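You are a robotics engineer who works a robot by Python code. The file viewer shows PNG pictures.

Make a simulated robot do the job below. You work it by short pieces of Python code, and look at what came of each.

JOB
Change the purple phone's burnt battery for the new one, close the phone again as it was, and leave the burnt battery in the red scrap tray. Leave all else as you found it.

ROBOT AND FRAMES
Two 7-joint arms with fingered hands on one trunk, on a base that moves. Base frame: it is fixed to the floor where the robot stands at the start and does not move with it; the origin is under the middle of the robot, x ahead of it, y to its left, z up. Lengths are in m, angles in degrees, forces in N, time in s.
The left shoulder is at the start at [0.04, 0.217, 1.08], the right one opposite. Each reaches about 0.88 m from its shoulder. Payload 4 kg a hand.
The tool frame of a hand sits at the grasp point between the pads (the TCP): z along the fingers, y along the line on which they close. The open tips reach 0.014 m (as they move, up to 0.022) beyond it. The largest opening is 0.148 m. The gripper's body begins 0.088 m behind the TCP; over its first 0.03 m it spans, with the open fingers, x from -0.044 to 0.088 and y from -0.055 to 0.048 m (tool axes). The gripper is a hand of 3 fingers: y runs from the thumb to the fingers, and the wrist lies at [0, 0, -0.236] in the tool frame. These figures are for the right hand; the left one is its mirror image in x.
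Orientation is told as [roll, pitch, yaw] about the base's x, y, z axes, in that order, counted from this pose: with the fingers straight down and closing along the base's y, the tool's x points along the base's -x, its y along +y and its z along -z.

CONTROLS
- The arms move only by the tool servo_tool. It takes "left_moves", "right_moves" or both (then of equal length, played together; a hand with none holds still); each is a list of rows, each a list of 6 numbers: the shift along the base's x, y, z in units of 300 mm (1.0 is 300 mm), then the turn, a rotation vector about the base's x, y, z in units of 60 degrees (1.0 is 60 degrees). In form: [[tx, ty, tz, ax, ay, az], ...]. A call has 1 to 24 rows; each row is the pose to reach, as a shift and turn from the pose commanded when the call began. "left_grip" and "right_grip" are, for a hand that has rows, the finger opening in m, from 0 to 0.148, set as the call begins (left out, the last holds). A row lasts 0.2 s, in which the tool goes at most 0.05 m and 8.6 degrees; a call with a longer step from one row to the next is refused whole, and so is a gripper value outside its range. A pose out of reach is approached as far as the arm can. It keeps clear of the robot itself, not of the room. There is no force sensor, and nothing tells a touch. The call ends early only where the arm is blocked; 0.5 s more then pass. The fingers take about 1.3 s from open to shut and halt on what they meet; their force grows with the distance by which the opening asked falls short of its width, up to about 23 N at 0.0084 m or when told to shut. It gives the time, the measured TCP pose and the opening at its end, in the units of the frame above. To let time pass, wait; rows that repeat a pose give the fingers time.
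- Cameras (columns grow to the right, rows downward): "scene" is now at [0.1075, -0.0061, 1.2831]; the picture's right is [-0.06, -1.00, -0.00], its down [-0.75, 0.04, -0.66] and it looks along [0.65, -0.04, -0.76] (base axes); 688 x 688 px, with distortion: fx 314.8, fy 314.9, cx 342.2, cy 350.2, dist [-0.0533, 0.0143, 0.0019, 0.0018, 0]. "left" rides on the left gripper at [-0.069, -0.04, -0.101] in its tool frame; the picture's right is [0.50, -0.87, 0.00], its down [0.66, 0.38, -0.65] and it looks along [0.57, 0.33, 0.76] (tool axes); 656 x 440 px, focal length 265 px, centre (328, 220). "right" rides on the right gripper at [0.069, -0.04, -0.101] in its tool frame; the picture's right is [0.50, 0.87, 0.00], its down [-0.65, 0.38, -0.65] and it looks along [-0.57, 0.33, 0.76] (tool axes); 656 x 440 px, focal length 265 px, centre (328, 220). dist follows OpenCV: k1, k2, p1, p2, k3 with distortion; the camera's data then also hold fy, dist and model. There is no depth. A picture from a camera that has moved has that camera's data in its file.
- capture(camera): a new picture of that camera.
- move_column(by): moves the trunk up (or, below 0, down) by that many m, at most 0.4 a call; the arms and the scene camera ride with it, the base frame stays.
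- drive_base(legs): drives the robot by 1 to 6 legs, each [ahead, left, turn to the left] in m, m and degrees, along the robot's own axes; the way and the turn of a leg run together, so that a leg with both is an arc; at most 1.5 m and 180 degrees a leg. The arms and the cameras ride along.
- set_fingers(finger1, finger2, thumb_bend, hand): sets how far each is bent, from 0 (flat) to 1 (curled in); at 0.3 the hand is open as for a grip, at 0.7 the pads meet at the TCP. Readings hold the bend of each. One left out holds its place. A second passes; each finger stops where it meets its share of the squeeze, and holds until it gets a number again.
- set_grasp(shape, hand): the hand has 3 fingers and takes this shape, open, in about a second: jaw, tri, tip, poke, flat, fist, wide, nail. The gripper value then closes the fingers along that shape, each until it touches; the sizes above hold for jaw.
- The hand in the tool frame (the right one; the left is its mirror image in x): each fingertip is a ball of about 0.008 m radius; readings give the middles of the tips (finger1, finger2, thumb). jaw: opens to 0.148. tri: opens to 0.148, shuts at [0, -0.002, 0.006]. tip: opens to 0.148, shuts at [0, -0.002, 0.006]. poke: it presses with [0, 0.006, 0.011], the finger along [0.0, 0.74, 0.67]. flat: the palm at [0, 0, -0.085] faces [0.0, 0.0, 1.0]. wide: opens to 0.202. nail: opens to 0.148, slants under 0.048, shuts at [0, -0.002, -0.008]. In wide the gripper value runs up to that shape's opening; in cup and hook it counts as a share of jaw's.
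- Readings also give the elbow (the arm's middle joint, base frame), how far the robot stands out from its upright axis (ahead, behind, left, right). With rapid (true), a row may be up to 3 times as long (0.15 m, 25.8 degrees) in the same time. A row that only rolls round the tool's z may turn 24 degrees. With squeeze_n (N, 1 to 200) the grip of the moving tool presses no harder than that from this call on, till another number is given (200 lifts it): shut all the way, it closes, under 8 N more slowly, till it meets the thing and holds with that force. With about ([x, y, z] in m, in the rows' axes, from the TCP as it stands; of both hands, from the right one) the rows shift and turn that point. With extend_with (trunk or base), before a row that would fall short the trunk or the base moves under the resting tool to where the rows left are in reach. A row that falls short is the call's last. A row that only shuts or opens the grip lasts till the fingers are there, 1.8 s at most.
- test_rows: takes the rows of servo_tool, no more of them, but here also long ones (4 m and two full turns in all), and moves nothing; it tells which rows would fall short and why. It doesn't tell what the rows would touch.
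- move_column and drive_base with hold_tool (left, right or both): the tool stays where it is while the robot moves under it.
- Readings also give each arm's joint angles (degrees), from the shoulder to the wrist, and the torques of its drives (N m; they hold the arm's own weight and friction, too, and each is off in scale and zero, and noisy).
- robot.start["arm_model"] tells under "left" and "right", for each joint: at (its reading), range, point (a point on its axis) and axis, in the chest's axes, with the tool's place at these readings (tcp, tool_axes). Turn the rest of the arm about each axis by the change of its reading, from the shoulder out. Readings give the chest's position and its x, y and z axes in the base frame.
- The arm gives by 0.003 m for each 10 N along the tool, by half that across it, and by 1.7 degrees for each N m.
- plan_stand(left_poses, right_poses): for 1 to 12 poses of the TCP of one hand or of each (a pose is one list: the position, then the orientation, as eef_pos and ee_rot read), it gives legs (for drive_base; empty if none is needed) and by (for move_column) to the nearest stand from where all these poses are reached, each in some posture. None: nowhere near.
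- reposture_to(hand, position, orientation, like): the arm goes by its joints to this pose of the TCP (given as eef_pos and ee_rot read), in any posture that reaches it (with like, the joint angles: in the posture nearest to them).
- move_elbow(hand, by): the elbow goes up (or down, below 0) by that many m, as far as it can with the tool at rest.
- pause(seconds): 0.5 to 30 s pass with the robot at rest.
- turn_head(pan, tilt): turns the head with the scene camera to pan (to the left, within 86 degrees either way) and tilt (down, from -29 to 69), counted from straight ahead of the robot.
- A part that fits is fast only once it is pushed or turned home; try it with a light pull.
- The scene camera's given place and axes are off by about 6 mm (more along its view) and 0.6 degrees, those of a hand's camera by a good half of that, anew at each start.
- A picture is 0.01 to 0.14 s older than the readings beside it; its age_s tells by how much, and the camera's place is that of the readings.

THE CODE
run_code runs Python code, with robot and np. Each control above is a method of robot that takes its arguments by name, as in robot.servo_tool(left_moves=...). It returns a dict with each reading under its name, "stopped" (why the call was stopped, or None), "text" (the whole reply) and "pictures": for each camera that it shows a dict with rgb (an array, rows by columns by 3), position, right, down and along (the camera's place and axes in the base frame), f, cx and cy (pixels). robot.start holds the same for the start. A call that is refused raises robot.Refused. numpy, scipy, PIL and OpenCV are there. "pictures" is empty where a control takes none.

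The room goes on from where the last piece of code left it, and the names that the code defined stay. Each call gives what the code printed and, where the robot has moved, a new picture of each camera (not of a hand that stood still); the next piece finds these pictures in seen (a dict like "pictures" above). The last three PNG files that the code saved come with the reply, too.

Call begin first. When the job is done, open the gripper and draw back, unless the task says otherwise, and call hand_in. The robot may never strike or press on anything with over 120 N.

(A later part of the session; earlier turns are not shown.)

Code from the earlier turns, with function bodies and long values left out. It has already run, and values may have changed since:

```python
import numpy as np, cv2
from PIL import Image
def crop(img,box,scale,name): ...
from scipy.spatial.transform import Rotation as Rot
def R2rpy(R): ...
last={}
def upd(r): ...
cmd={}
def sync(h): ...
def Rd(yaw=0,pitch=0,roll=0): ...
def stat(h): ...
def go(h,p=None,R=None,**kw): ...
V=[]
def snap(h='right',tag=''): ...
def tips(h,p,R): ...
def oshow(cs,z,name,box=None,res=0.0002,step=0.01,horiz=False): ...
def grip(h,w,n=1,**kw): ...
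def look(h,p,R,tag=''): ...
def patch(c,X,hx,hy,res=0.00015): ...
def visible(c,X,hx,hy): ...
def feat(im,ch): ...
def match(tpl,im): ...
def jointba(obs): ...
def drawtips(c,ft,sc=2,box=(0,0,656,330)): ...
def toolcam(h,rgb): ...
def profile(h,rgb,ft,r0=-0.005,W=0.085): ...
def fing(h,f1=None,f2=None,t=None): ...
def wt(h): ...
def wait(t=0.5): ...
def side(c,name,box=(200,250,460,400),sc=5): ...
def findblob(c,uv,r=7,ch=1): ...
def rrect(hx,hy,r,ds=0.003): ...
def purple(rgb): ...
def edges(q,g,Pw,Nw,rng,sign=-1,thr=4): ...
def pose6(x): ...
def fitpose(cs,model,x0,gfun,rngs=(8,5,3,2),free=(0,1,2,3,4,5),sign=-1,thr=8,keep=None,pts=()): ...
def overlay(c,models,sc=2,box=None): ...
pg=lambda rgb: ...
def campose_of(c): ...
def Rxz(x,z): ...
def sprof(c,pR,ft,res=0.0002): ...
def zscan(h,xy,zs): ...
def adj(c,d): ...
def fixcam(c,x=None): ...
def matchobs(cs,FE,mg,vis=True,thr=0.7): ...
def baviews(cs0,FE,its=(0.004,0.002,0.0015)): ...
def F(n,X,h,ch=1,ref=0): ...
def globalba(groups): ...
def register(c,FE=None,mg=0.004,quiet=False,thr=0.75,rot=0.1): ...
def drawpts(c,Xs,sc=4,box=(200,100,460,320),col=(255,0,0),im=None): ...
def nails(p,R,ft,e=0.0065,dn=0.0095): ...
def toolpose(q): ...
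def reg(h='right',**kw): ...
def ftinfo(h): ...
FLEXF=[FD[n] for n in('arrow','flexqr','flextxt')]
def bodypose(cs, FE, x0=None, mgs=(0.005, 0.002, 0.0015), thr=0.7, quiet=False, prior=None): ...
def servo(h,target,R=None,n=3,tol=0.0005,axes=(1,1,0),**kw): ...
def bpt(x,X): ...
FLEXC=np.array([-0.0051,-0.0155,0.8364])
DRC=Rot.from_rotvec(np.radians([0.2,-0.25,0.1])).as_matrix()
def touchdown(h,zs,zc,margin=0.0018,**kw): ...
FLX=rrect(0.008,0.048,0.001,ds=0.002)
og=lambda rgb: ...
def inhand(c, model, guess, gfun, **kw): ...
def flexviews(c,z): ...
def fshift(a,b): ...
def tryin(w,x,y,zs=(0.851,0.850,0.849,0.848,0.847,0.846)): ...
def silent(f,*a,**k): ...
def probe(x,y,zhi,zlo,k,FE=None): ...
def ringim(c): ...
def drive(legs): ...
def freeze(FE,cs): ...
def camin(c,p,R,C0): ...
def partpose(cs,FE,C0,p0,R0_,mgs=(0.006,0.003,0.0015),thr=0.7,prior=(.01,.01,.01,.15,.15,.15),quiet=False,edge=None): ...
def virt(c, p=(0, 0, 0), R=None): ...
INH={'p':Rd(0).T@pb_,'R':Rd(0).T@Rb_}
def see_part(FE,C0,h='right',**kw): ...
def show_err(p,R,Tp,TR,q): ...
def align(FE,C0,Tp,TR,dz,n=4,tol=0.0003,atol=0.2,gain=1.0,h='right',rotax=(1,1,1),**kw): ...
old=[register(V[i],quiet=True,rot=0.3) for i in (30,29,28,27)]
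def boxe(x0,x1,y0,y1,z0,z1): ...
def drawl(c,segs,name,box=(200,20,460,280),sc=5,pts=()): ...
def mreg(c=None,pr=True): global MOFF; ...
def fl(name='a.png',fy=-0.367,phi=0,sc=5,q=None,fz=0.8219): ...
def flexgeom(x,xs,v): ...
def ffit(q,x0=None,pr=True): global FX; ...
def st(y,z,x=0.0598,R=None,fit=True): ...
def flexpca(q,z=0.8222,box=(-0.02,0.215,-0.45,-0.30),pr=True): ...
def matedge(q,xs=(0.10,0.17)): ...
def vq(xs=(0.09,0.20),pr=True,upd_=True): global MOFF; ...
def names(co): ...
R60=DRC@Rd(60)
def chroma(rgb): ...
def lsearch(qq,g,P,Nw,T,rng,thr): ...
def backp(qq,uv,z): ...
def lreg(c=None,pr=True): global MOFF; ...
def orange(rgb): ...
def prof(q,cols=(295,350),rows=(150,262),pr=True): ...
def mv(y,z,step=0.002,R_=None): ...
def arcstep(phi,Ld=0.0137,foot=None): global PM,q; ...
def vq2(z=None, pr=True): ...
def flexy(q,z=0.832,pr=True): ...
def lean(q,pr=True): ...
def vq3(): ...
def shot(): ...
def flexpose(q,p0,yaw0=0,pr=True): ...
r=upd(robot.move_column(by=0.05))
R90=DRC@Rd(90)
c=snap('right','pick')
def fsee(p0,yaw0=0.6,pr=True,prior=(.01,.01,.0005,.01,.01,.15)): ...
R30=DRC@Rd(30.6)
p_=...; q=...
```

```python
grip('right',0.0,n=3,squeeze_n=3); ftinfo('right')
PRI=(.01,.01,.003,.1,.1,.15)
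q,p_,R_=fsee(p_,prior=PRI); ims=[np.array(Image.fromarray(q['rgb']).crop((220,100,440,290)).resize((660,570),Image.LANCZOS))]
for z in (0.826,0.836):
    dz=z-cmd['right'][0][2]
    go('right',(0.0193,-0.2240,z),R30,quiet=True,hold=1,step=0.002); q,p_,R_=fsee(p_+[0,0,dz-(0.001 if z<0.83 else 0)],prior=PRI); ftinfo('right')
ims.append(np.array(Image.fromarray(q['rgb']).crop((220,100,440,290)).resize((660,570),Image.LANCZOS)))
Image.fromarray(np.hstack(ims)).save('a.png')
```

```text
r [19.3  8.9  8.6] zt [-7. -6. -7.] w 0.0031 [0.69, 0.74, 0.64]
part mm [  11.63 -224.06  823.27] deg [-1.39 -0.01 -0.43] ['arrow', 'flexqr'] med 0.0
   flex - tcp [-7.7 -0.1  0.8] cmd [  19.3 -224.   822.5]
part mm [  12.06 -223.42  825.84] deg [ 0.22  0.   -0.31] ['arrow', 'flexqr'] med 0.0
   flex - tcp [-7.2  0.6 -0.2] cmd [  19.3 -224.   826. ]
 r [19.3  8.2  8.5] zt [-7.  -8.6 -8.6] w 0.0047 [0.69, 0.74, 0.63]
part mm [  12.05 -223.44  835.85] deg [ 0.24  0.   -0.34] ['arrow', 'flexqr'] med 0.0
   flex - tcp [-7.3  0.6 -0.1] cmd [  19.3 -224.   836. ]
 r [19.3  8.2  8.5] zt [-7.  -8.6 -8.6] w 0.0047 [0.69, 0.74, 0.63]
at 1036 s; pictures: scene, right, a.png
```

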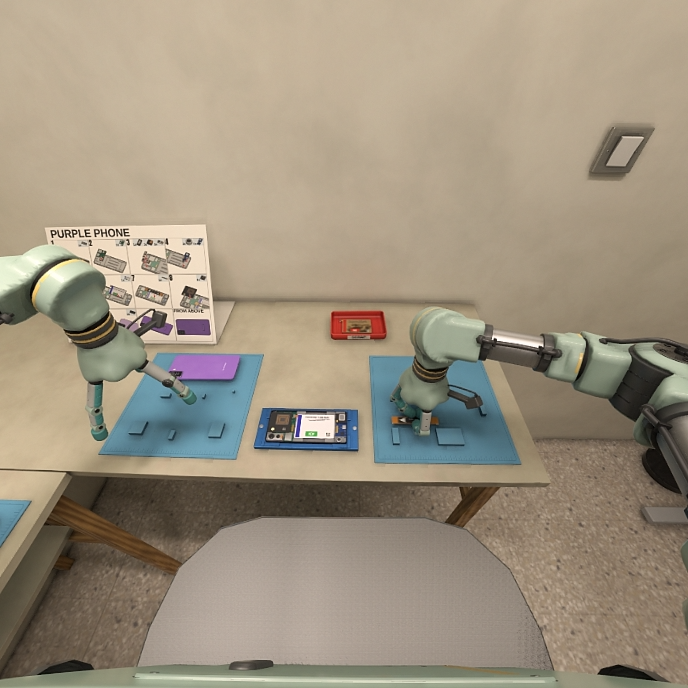

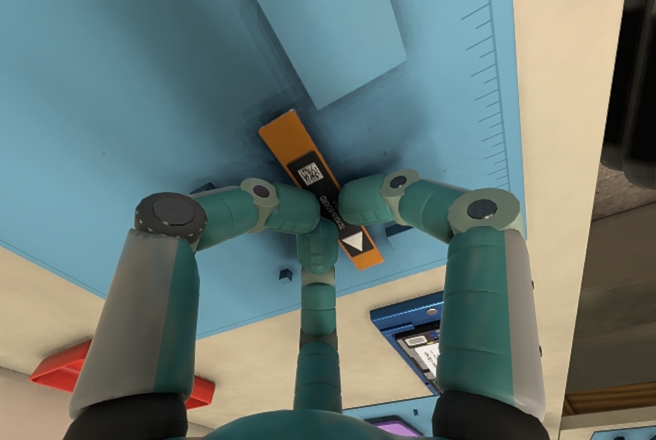

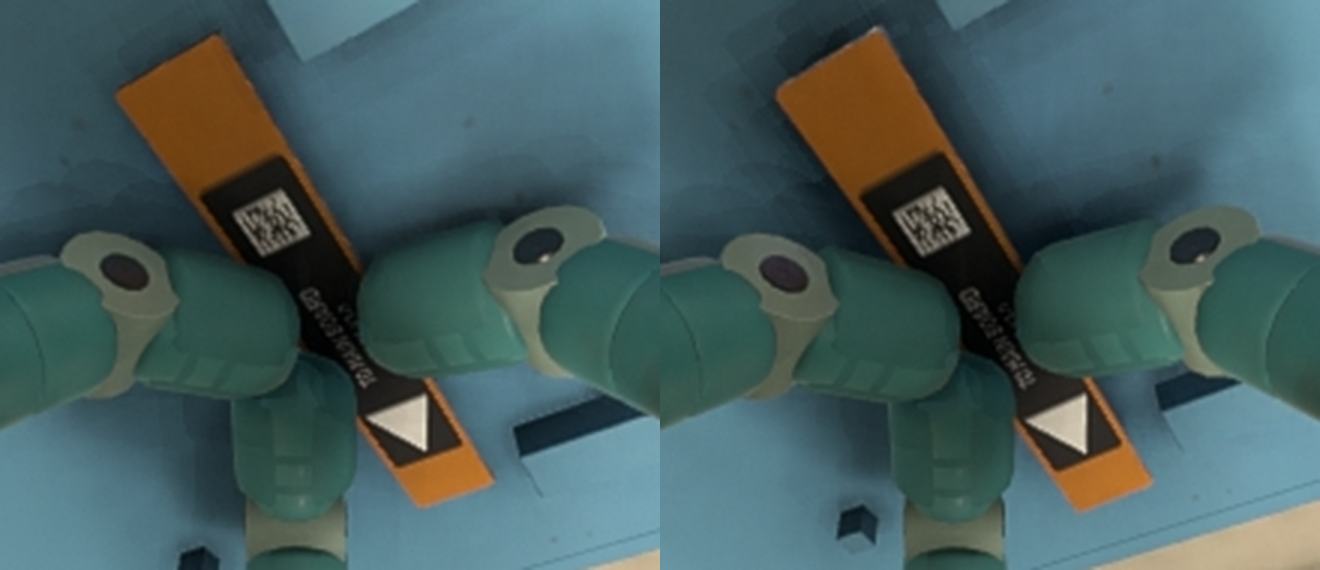

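```python
EDG=(FLX,og,8)
p_,R_=partpose([q],FLEXF,FLEXC,p_,R_,mgs=(0.003,0.002,0.0015),edge=EDG)
pt_,Rt_=cmd['right']; INH['p'],INH['R']=Rt_.T@(p_-pt_),Rt_.T@R_; print(np.round((p_-pt_)*1e3,2))
for i in (27,28,29,30):
    qq=register(V[i],quiet=True,rot=0.3); partpose([qq],FLEXF,FLEXC,FLEXC,np.eye(3),mgs=(0.003,0.0015),edge=EDG)
print([(i,np.round(V[i]['tp']*1e3).tolist(),round(R2rpy(V[i]['tR'])[2])) for i in range(36,50)])
go('right',(0.0193,-0.2240,0.862),R30,quiet=True,step=0.006)
go('right',(0.002,-0.016,0.862),R30,quiet=True,step=0.015,hold=2)
c=snap('right'); q=register(c,rot=0.3,mg=0.006)
q,p_,R_=see_part(FLEXF,FLEXC,edge=EDG); show_err(p_,R_,np.array(FLEXC),np.eye(3),q); ftinfo('right')
crop(q['rgb'],(130,0,530,330),3,'a.png')
```

```text
part mm [  12.27 -222.6   834.59] deg [ 0.02 -1.42 -0.69] ['arrow', 'flexqr'] med 0.34
[-7.03  1.4  -1.41]
part mm [ -4.19 -15.7  837.91] deg [ 4.19  8.8  -2.58] ['arrow', 'flexqr', 'flextxt'] med 0.59
part mm [ -5.48 -15.19 835.24] deg [ 1.53 12.54 -0.77] ['arrow', 'flexqr', 'flextxt'] med 0.77
part mm [ -5.03 -15.47 835.78] deg [  1.59 -11.01  -0.17] ['arrow', 'flexqr', 'flextxt'] med 0.92
part mm [ -5.55 -15.7  837.05] deg [ 2.72 -9.04  0.68] ['arrow', 'flexqr', 'flextxt'] med 0.75
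[(36, [59.0, -372.0, 826.0], 0), (37, [58.0, -372.0, 831.0], 0), (38, [-11.0, -15.0, 847.0], 90), (39, [-10.0, -16.0, 840.0], 90), (40, [-11.0, -14.0, 839.0], 90), (41, [-9.0, -15.0, 839.0], 90), (42, [-10.0, -17.0, 837.0], 90), (43, [-9.0, -16.0, 836.0], 90), (44, [-9.0, -16.0, 836.0], 90), (45, [-9.0, -16.0, 836.0], 90), (46, [-9.0, -16.0, 836.0], 90), (47, [-8.0, -20.0, 834.0], 90), (48, [-8.0, -20.0, 835.0], 90), (49, [-9.0, -18.0, 838.0], 90)]
reg ['led', 'nfcqr', 'spk', 'vib', 'cam', 'cam2', 'usb'] rms px 0.13 d [ 0.59  1.5  -0.12] [-0.24 -0.11 -0.12] tcp [  3.33 -13.91 862.81]
err mm [ 1.75  2.56 24.8 ] deg [ 0.52 -5.35 -0.41] | tcp [  3.7 -14.4 862.6] cmd [  2. -16. 862.] inhand [5.3 4.9 1.4]
 r [19.3  8.2  8.5] zt [-7.  -8.6 -8.6] w 0.0046 [0.69, 0.74, 0.63]
at 1042 s; pictures: scene, right, a.png
```

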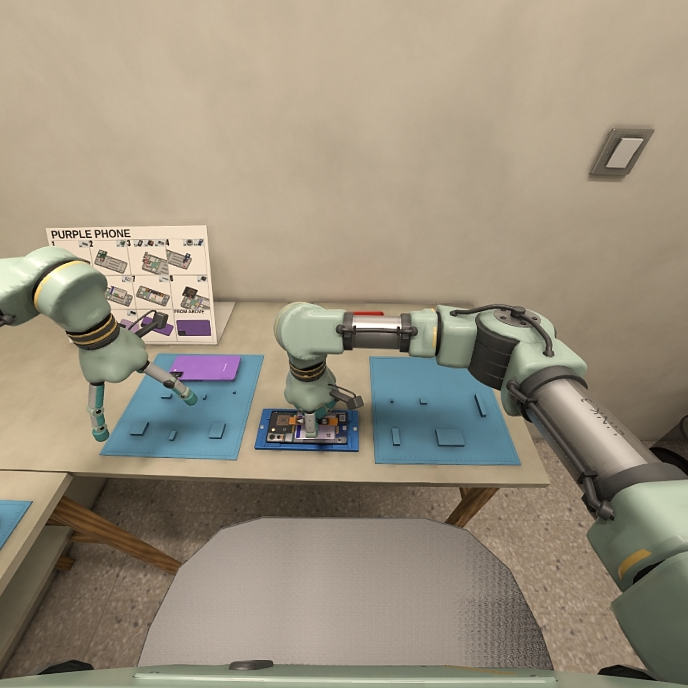

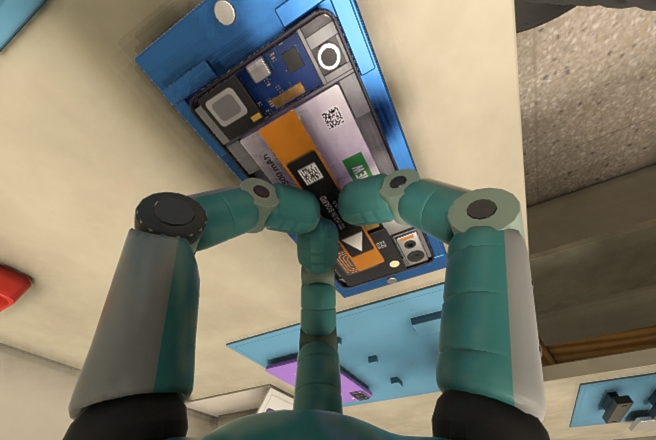

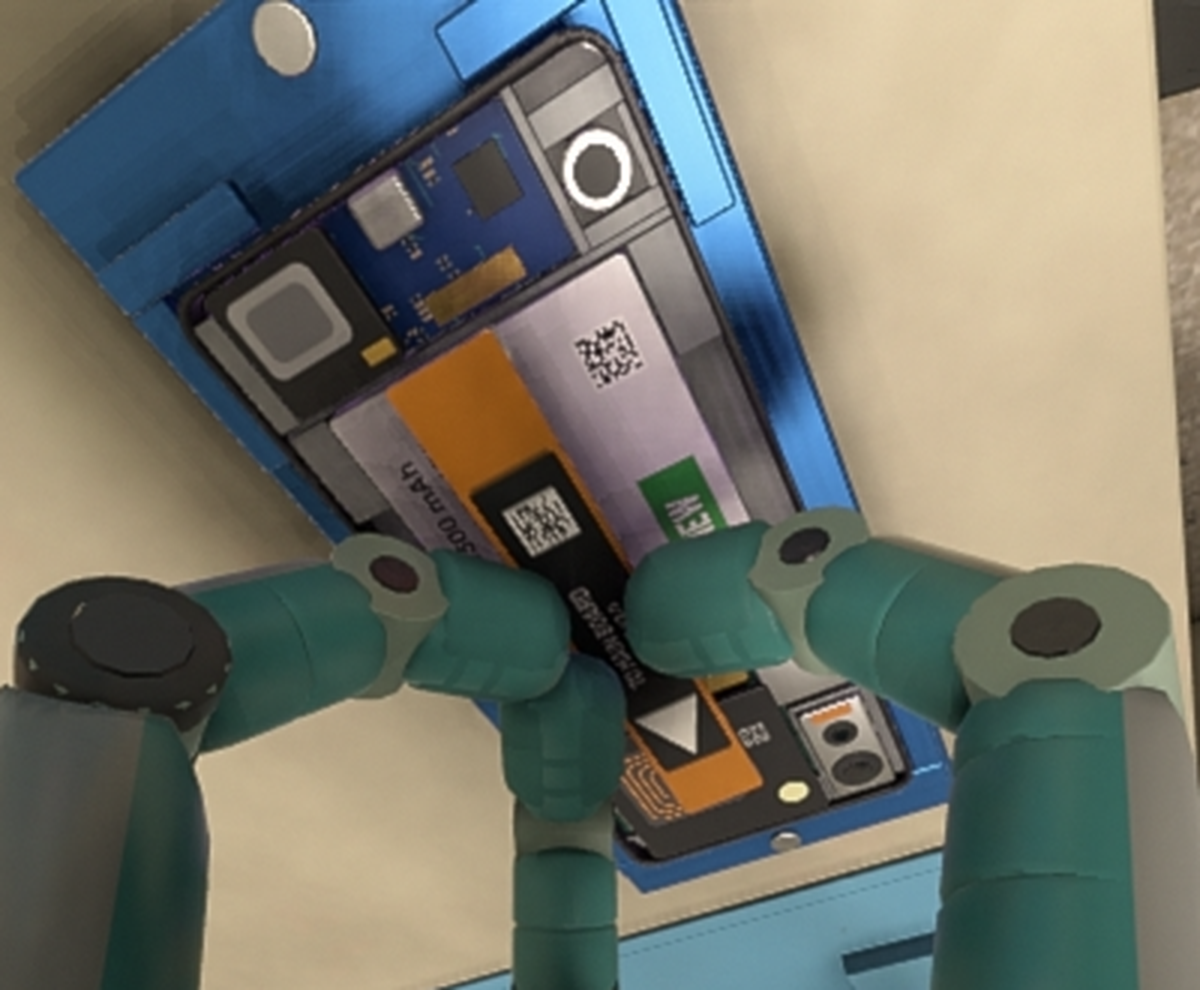

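```python
TIGHT=(.01,.01,.00005,.002,.002,.15); FC0=np.array(FLEXC)
for i in (27,28,29,30,38,39,41):
    qq=register(V[i],quiet=True,rot=0.3); partpose([qq],FLEXF,FLEXC,FC0,np.eye(3),mgs=(0.003,0.0015),prior=TIGHT)
INH['p']=R30.T@np.array([-0.0072,0.0006,0.0000]); INH['R']=R30.T@Rot.from_euler('z',-0.3,degrees=True).as_matrix()
def fview(pr=True):
    q=register(snap('right'),quiet=True,rot=0.3); pt,Rt=toolpose(q); q['tcp'],q['R']=pt,Rt
    p,R=partpose([q],FLEXF,FLEXC,pt+Rt@INH['p'],Rt@INH['R'],mgs=(0.003,0.0015),prior=(.01,.01,.00005,.02,.002,.15),quiet=True)
    if pr: show_err(p,R,FC0,np.eye(3),q); print('     rel',np.round((p-pt)*1e3,2))
    return q,p,R
q,p_,R_=fview()
go('right',cmd['right'][0]+(FC0+[0,0,0.010]-p_),R30,quiet=True,step=0.005,hold=2); q,p_,R_=fview()
dR=Rot.from_rotvec([0,0,-Rot.from_matrix(R_).as_rotvec()[2]]).as_matrix()
go('right',cmd['right'][0]+(FC0+[0,0,0.006]-p_),dR@cmd['right'][1],quiet=True,step=0.003,hold=2); q,p_,R_=fview()
crop(q['rgb'],(200,40,460,300),4.5,'a.png')
```

```text
part mm [ -5.14 -15.46 836.41] deg [-0.01  0.   -0.1 ] ['arrow', 'flexqr', 'flextxt'] med 0.29
part mm [ -5.19 -15.55 836.4 ] deg [ 0.01  0.   -0.04] ['arrow', 'flexqr', 'flextxt'] med 0.25
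part mm [ -5.02 -15.72 836.41] deg [0.02 0.   0.08] ['arrow', 'flexqr', 'flextxt'] med 0.45
part mm [ -5.1  -15.58 836.41] deg [-0.    0.    0.05] ['arrow', 'flexqr', 'flextxt'] med 0.25
part mm [ -5.12 -15.46 836.41] deg [ 0.07  0.   -0.08] ['arrow', 'flexqr', 'flextxt'] med 0.55
part mm [ -5.15 -15.46 836.41] deg [ 0.07  0.   -0.08] ['arrow', 'flexqr', 'flextxt'] med 0.45
part mm [ -5.15 -15.48 836.41] deg [ 0.08  0.   -0.11] ['arrow', 'flexqr', 'flextxt'] med 0.46
err mm [ 1.47  1.57 26.21] deg [-0.12  0.21 -0.26] | tcp [  3.7 -14.4 862.6] cmd [  2. -16. 862.] inhand [ 5.9  4.2 -0. ]
     rel [-7.29  0.47  0.02]
err mm [-0.47 -0.61 10.13] deg [-0.11  0.37 -0.24] | tcp [  1.7 -16.6 846.5] cmd [  0.5 -17.6 845.8] inhand [ 5.9  4.2 -0. ]
     rel [-7.3   0.47  0.04]
err mm [ 0.06 -0.47  6.56] deg [-0.12  0.41 -0.28] | tcp [  2.3 -16.4 842.9] cmd [  1.  -17.  841.7] inhand [ 5.9  4.2 -0. ]
     rel [-7.3   0.47  0.05]
at 1045 s; pictures: scene, right, a.png
```

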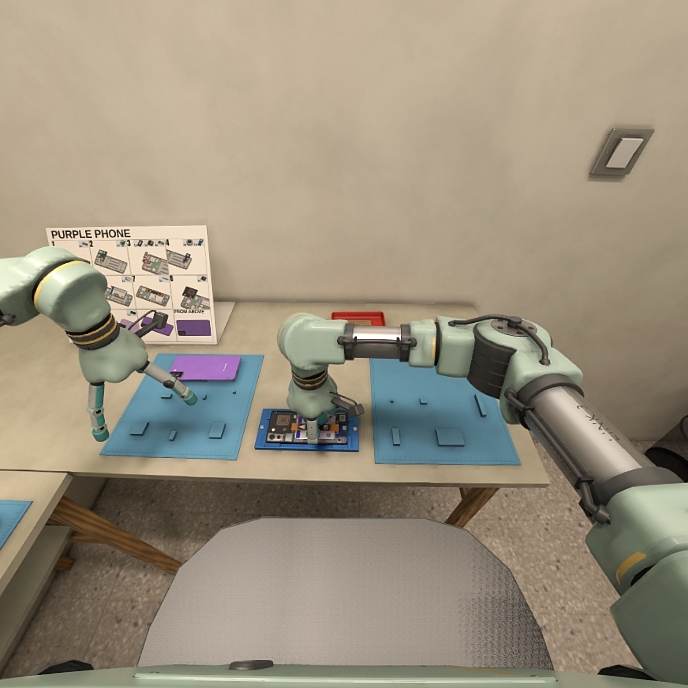

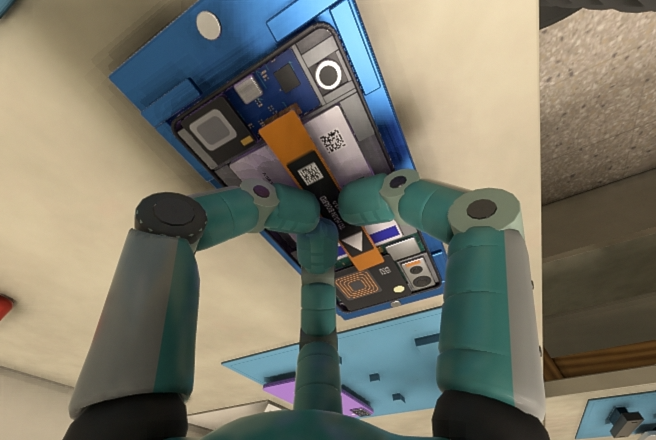

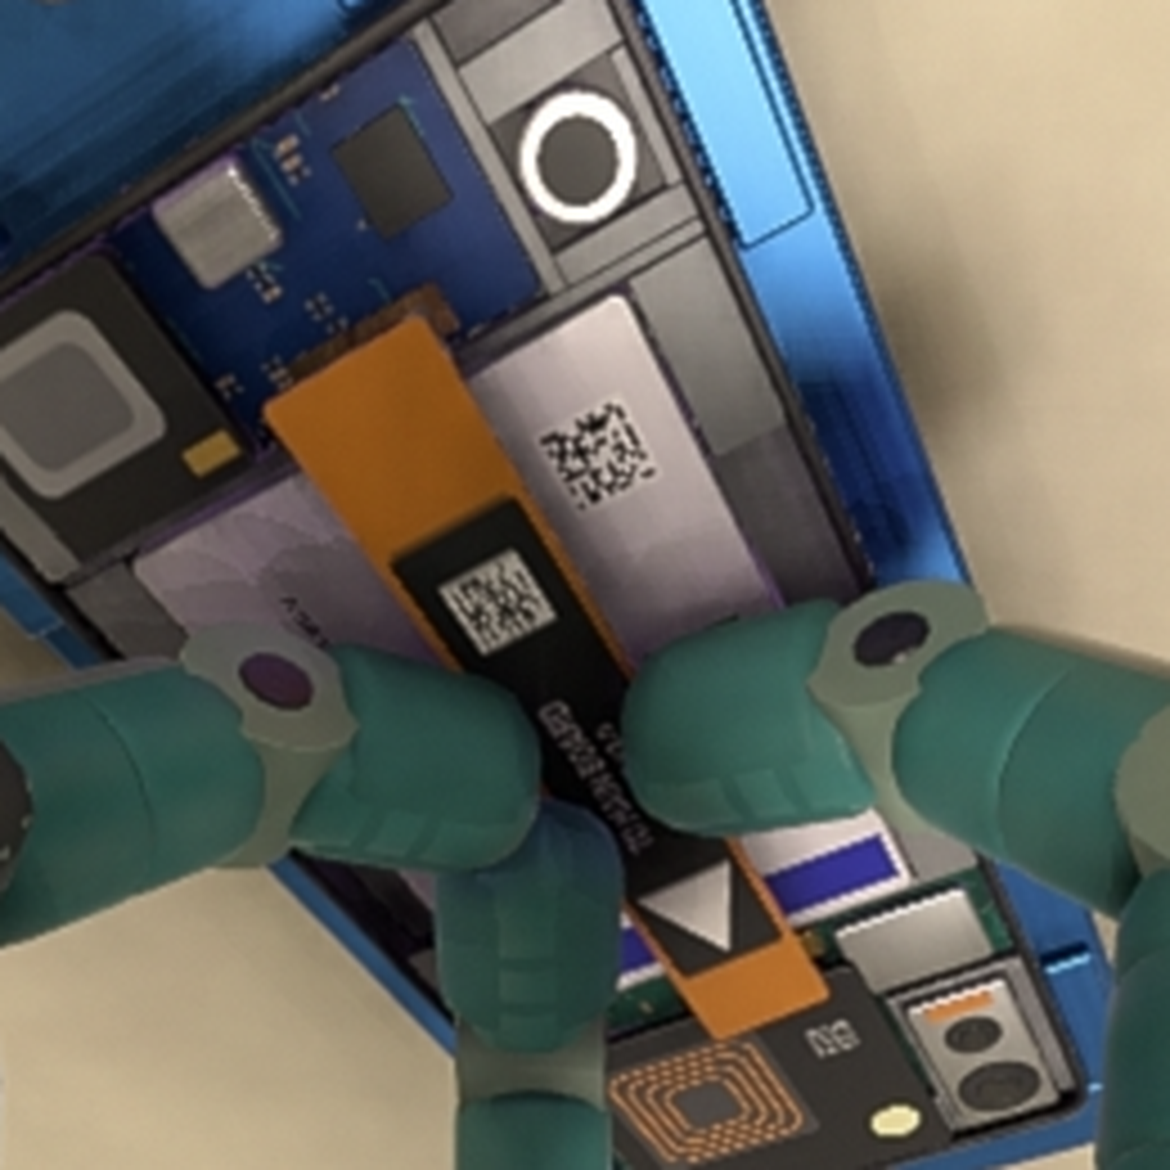

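```python
def fstep(dz,g=0.8):
    global q,p_,R_
    e=FC0+[0,0,dz]-p_; e[:2]*=g
    dR=Rot.from_rotvec([0,0,-g*Rot.from_matrix(R_).as_rotvec()[2]]).as_matrix()
    go('right',cmd['right'][0]+e,dR@cmd['right'][1],quiet=True,step=0.0015,hold=2); q,p_,R_=fview()
for dz in (0.0045,0.0033,0.0022): fstep(dz)
crop(q['rgb'],(200,60,460,300),4.5,'a.png')
```

```text
err mm [0.27 0.4  4.17] deg [-0.14  0.47 -0.27] | tcp [  2.5 -15.6 840.5] cmd [  0.9 -16.6 839.6] inhand [ 5.9  4.2 -0. ]
     rel [-7.3   0.47  0.05]
err mm [-0.86  0.33  2.61] deg [-0.15 -0.02  0.24] | tcp [  1.4 -15.6 839. ] cmd [  0.7 -16.9 838.7] inhand [ 5.9  4.2 -0. ]
     rel [-7.31  0.4  -0.01]
err mm [ 0.32 -0.78  3.23] deg [-0.15 -0.04  0.19] | tcp [  2.5 -16.7 839.6] cmd [  1.4 -17.2 838.3] inhand [ 5.9  4.2 -0. ]
     rel [-7.31  0.41 -0.01]
at 1047 s; pictures: scene, right, a.png
```

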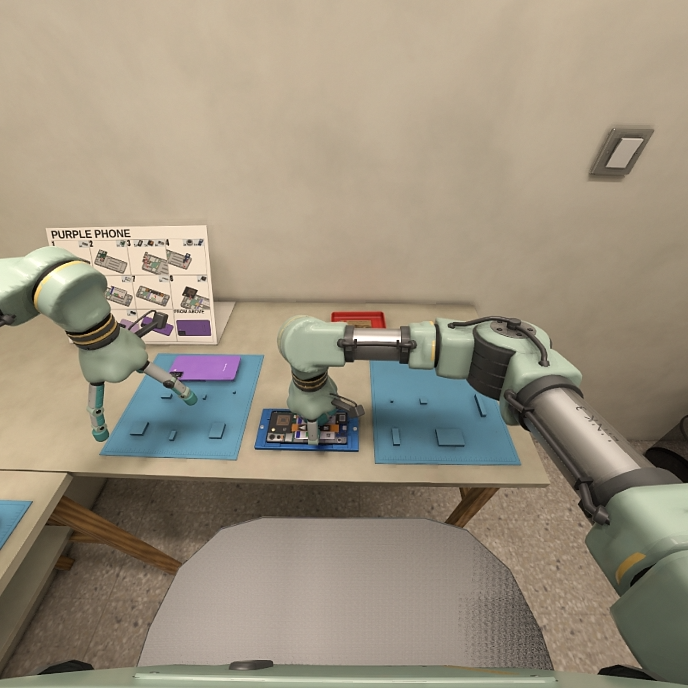

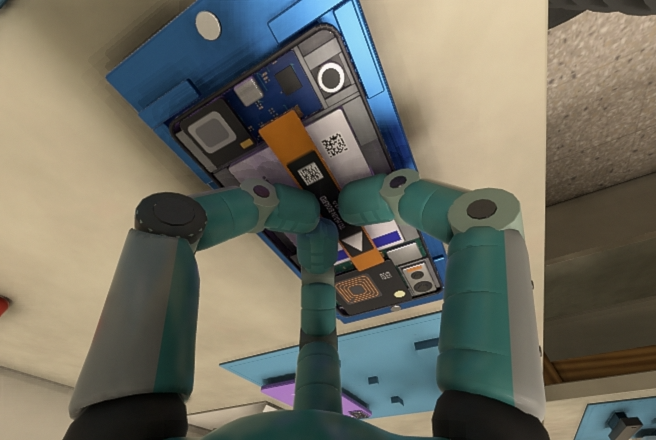

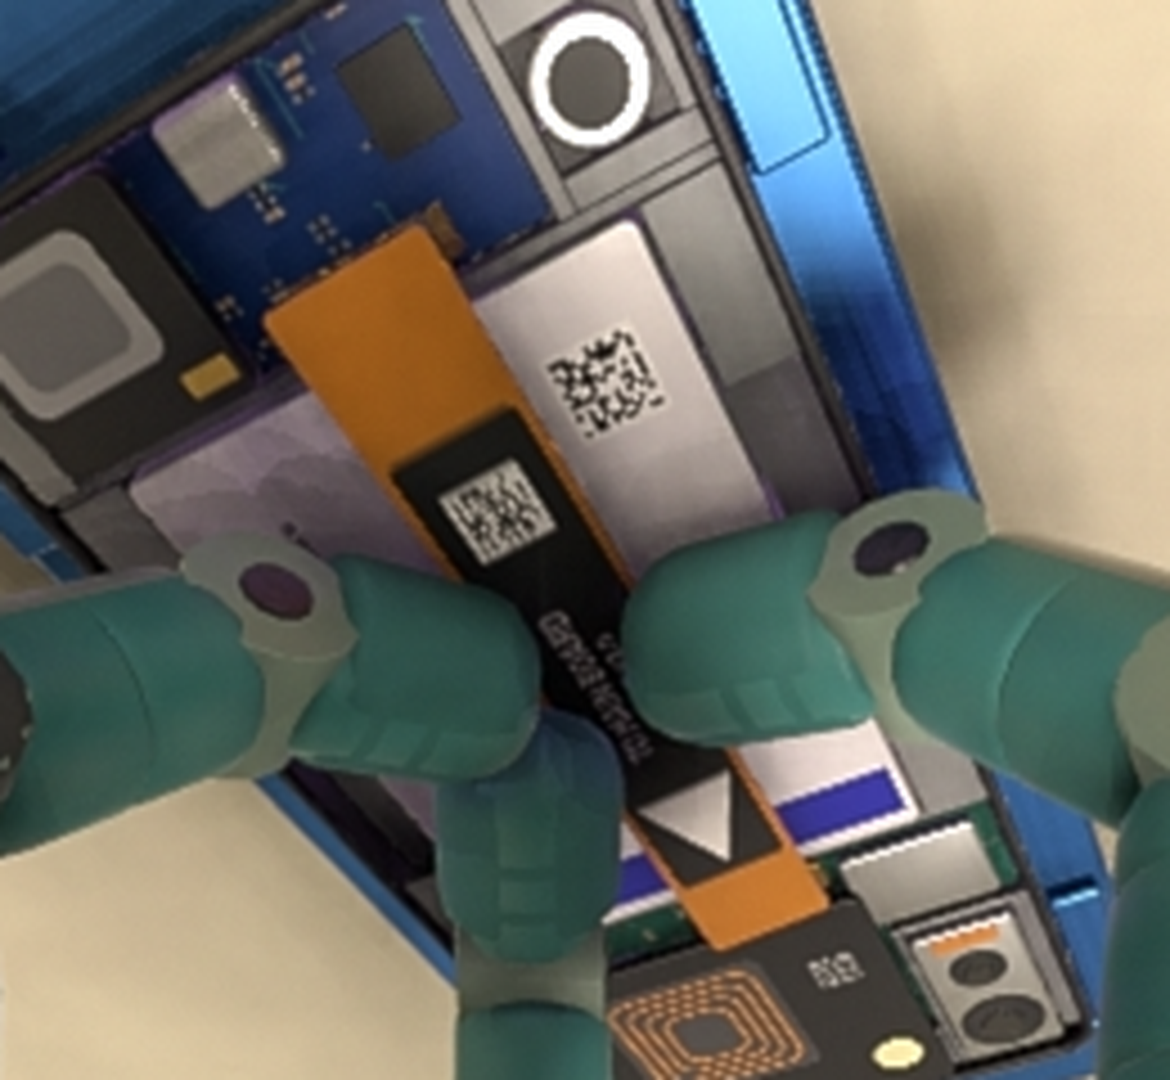

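```python
Rc=cmd['right'][1]; aim=np.array([0.0009,-0.0169])
for k in range(6):
    go('right',(aim[0],aim[1],0.8372+0.00002*k),Rc,quiet=True,step=0.001,hold=2); q,p_,R_=fview(); e=(p_-FC0)[:2]
    if abs(e[0])<0.00035 and -0.0006<e[1]<0.0002: break
    aim-=0.35*(e+[0,0.0002])
go('right',(aim[0],aim[1],0.8358),Rc,quiet=True,step=0.001,hold=2); q,p_,R_=fview(); ftinfo('right')
crop(q['rgb'],(200,60,460,300),4.5,'a.png')
```

```text
err mm [0.4  0.23 1.89] deg [-0.15 -0.02  0.21] | tcp [  2.6 -15.7 838.3] cmd [  0.9 -16.9 837.2] inhand [ 5.9  4.2 -0. ]
     rel [-7.3   0.41 -0.01]
err mm [-0.37  0.26  1.79] deg [-0.11 -0.02  0.03] | tcp [  1.8 -15.6 838.2] cmd [  0.8 -17.  837.2] inhand [ 5.9  4.2 -0. ]
     rel [-7.24  0.41 -0.01]
err mm [-0.37 -0.53  1.78] deg [-0.13 -0.01 -0.14] | tcp [  1.8 -16.5 838.2] cmd [  0.9 -17.2 837.2] inhand [ 5.9  4.2 -0. ]
     rel [-7.24  0.46 -0.01]
err mm [-0.34 -0.59  1.78] deg [-0.15 -0.01 -0.15] | tcp [  1.8 -16.6 838.2] cmd [  1.  -17.1 837.3] inhand [ 5.9  4.2 -0. ]
     rel [-7.25  0.47 -0.01]
err mm [-0.1   0.23  1.41] deg [-0.1  -0.01  0.26] | tcp [  2.2 -15.8 837.8] cmd [  1.  -17.1 835.8] inhand [ 5.9  4.2 -0. ]
     rel [-7.42  0.57 -0.01]
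 r [17.4  6.7  8.5] zt [-7.9 -7.5 -8.6] w 0.0042 [0.7, 0.74, 0.63]
at 1051 s; pictures: scene, a.png
```

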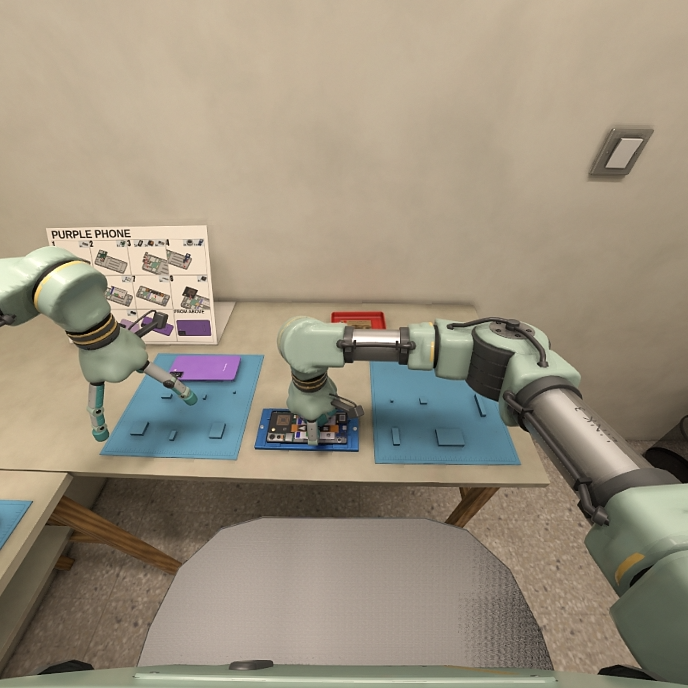

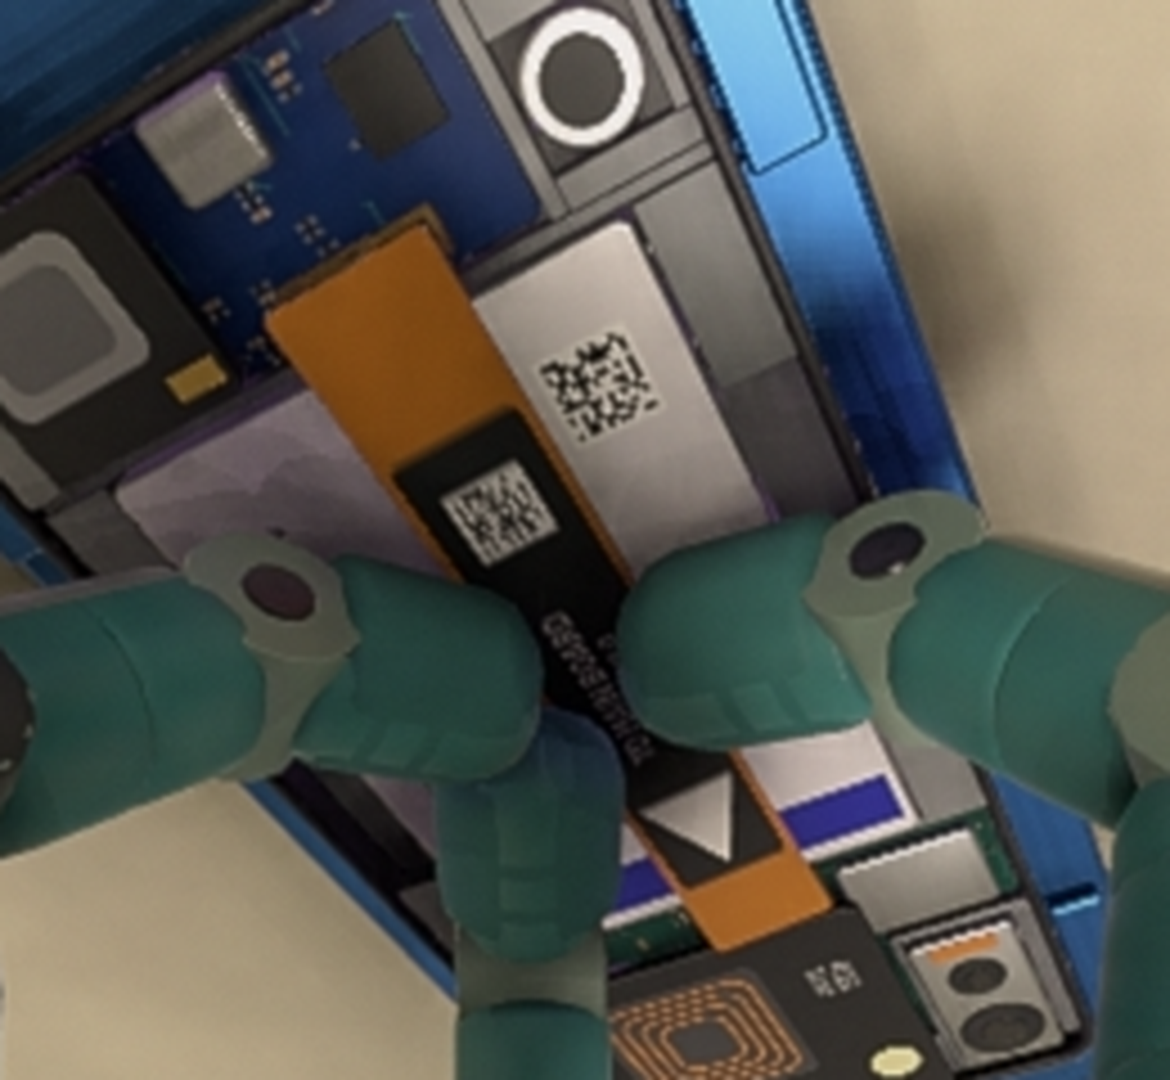

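```python
grip('right',0.0,n=3,squeeze_n=1.2); q,p_,R_=fview(); ftinfo('right')
grip('right',0.036,n=3); ftinfo('right')
def fseat(q,pr=True,prior=(.01,.01,.00005,.02,.002,.15)):
    p,R=partpose([q] if isinstance(q,dict) else q,FLEXF,FLEXC,FC0,np.eye(3),mgs=(0.004,0.002,0.0015),prior=prior,quiet=True)
    if pr: print('flex err mm',np.round((p-FC0)*1e3,2),'deg',np.round(np.degrees(Rot.from_matrix(R).as_rotvec()),2))
    return p,R
q=reg('right',rot=0.3); fseat(q); fseat(q,prior=(.01,.01,.003,.1,.002,.15))
crop(q['rgb'],(200,60,460,300),4.5,'a.png')
```

```text
err mm [-0.13 -0.05  1.08] deg [-0.01  0.03  0.36] | tcp [  2.4 -16.4 837.5] cmd [  1.  -17.1 835.8] inhand [ 5.9  4.2 -0. ]
     rel [-7.68  0.89 -0.  ]
 r [18.3  8.   8.3] zt [-7.1 -6.9 -7.2] w 0.0037 [0.7, 0.74, 0.64]
 r [24.7 24.9 32.2] zt [-8.  -7.9 -7. ] w 0.0416 [0.66, 0.66, 0.5]
cmd [  1.  -17.1 835.8] reg tcp [  2.5 -16.3 837.3] [-0.7 -0.1 31.3] meas [  3.5 -16.9 836.5]
flex err mm [-0.12  0.38  0.  ] deg [0.34 0.   0.55]
flex err mm [-0.18  0.26  0.17] deg [0.21 0.   0.5 ]
at 1054 s; pictures: scene, right, a.png
```

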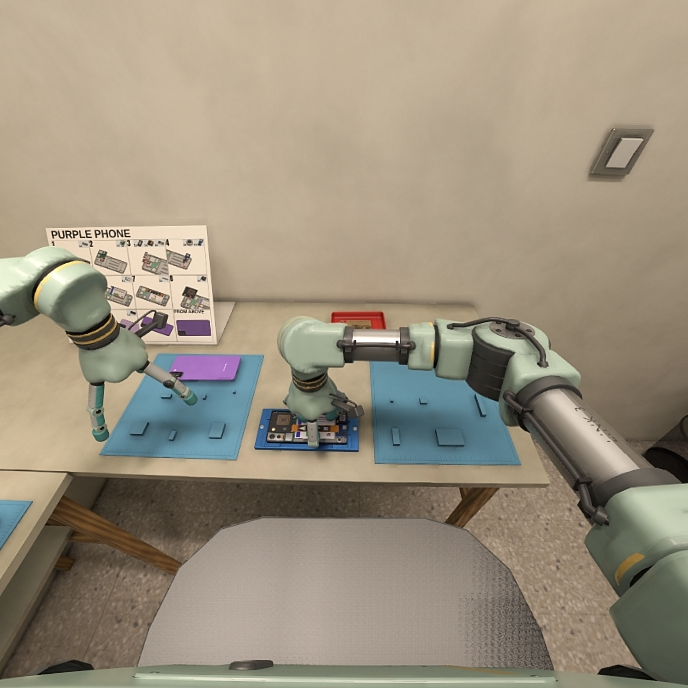

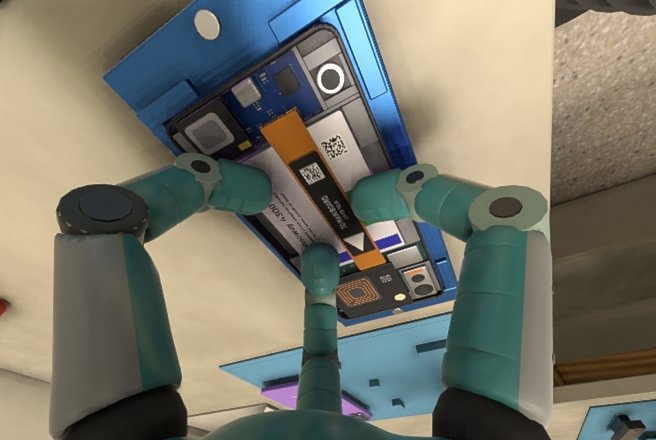

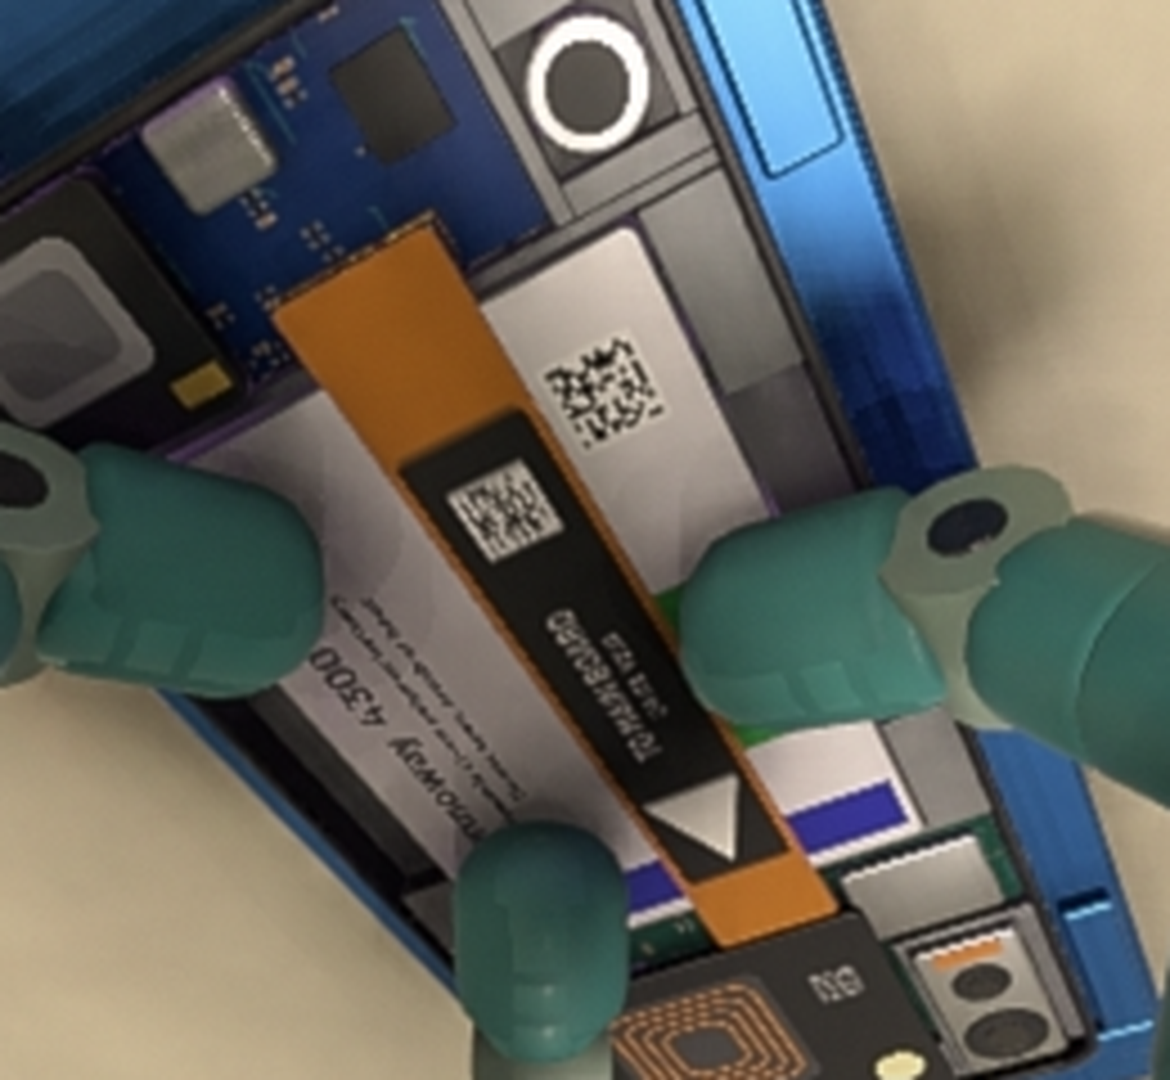

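```python
go('right',cmd['right'][0]+[0,0,0.004],quiet=True,step=0.002); go('right',cmd['right'][0]+[0,0,0.04],quiet=True,step=0.008)
upd(robot.set_grasp(shape='jaw',hand='right')); grip('right',0.148,n=1,squeeze_n=200)
def views3(tag):
    out=[]
    for yaw,p in ((30,(0.002,0.014,0.885)),(90,(0.001,0.009,0.885)),(150,(0.004,0.001,0.885))):
        go('right',p,Rd(yaw),quiet=True); wait(0.5); out.append(register(snap('right',tag),quiet=True,rot=0.3))
    return out
fv1=views3('flexin'); FREE=(.01,.01,.01,.1,.002,.15)
fseat(fv1,prior=FREE); print('orig'); fseat(old[1:],prior=FREE)
oshow([old[3],fv1[2]],0.8364,'a.png',box=(-0.03,0.02,-0.075,0.045),res=0.0001)
```

```text
flex err mm [-0.15  0.3  -0.06] deg [0.08 0.   0.38]
orig
flex err mm [-0.01 -0.12  0.11] deg [-0.07  0.   -0.05]
at 1064 s; pictures: scene, right, a.png
```

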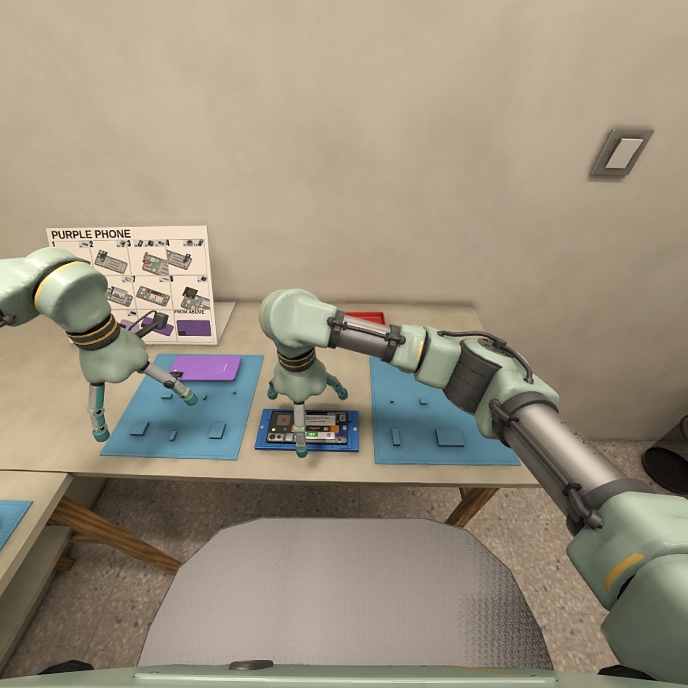

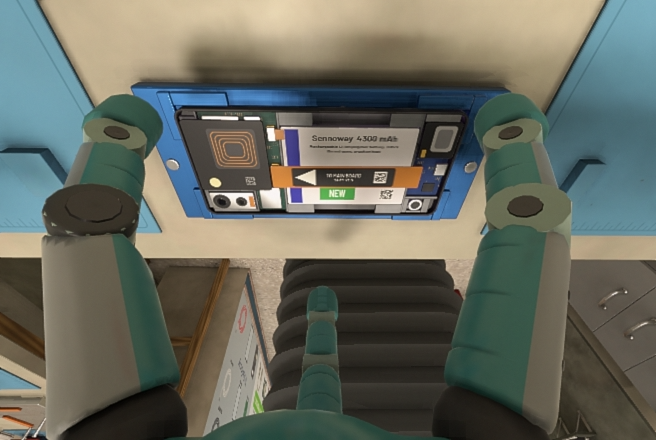

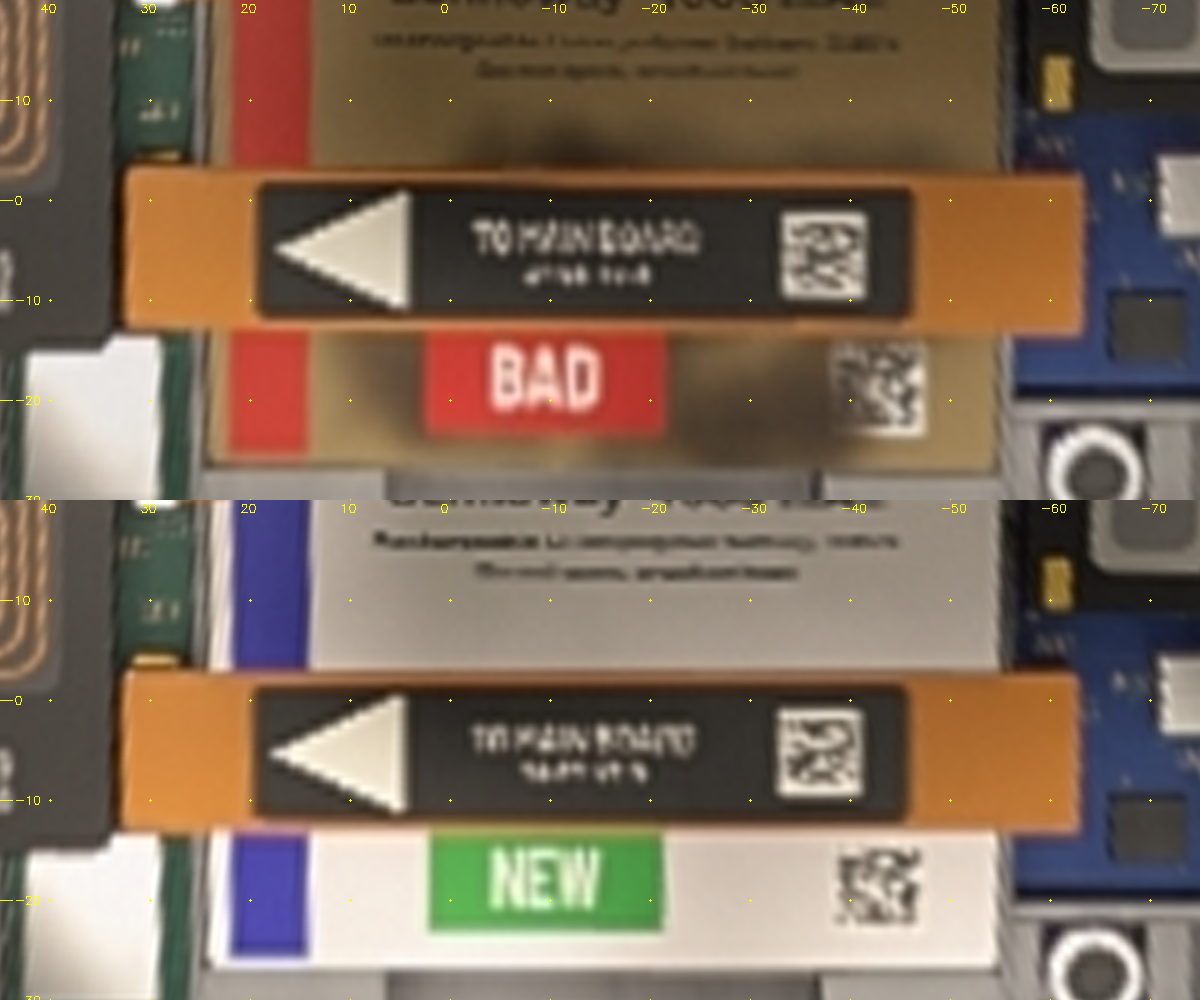

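```python
go('right',(-0.005,-0.016,0.875),R60,quiet=True); grip('right',0.002,n=2)
def press(x,y,ztop,depth=0.0045,Rr=None,FE_=None):
    Rr=R60 if Rr is None else Rr; zt=ztop+0.0165
    go('right',(x,y,zt+0.005),Rr,quiet=True,step=0.01,hold=1)
    q=reg('right',rot=0.3,FE=FE_); off=q['tcp']-cmd['right'][0]
    if np.abs(off).max()>0.004: off=np.zeros(3)
    P=np.array([x,y,zt])-off*[0.8,0.8,0.8]
    go('right',P+[0,0,0.001],Rr,quiet=True,step=0.002); go('right',P-[0,0,depth],Rr,quiet=True,step=0.0015,hold=3)
    q=reg('right',rot=0.3,FE=FE_)
    go('right',P+[0,0,0.001],Rr,quiet=True,step=0.002); go('right',P+[0,0,0.008],Rr,quiet=True,step=0.004)
    return q
qa=press(-0.0052,-0.0155,0.8364)
qb=press(-0.0050,0.021,0.8364)
qc=press(-0.0054,-0.054,0.8364)
go('right',(-0.005,-0.016,0.88),R60,quiet=True); grip('right',0.148,n=1)
fv2=views3('flexin'); fseat(fv2,prior=FREE)
Image.fromarray(np.hstack([np.array(Image.fromarray(c_['rgb']).crop((200,100,460,300)).resize((520,400),Image.LANCZOS)) for c_ in (qa,qb,qc)])).save('b.png')
oshow([old[3],fv2[2]],0.8364,'a.png',box=(-0.03,0.02,-0.075,0.045),res=0.0001)
```

```text
cmd [ -5.2 -15.5 857.9] reg tcp [ -5.2 -15.5 858.5] [-0.1  0.3 60.1] meas [ -4.2 -16.4 857.9]
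cmd [ -5.2 -15.5 847.9] reg tcp [ -4.5 -14.2 852.4] [-0.2  0.1 60.2] meas [ -4.  -15.9 851.1]
cmd [ -5.   21.  857.9] reg tcp [ -3.8  21.7 859.7] [ 0.2  0.1 60.1] meas [ -3.8  20.8 860.1]
cmd [ -5.9  20.5 847. ] reg tcp [ -4.9  21.3 852.1] [ 0.2 -0.1 60.1] meas [ -4.1  21.1 851.4]
cmd [ -5.4 -54.  857.9] reg tcp [ -5.1 -55.2 858.8] [-0.3  0.1 60. ] meas [ -4.8 -54.7 858.3]
cmd [ -5.6 -53.1 847.7] reg tcp [ -4.5 -52.9 852.3] [-0.3  0.1 60. ] meas [ -3.5 -53.6 851.7]
flex err mm [ 0.02 -0.11  0.01] deg [0.14 0.   0.33]
at 1099 s; pictures: scene, b.png, a.png
```

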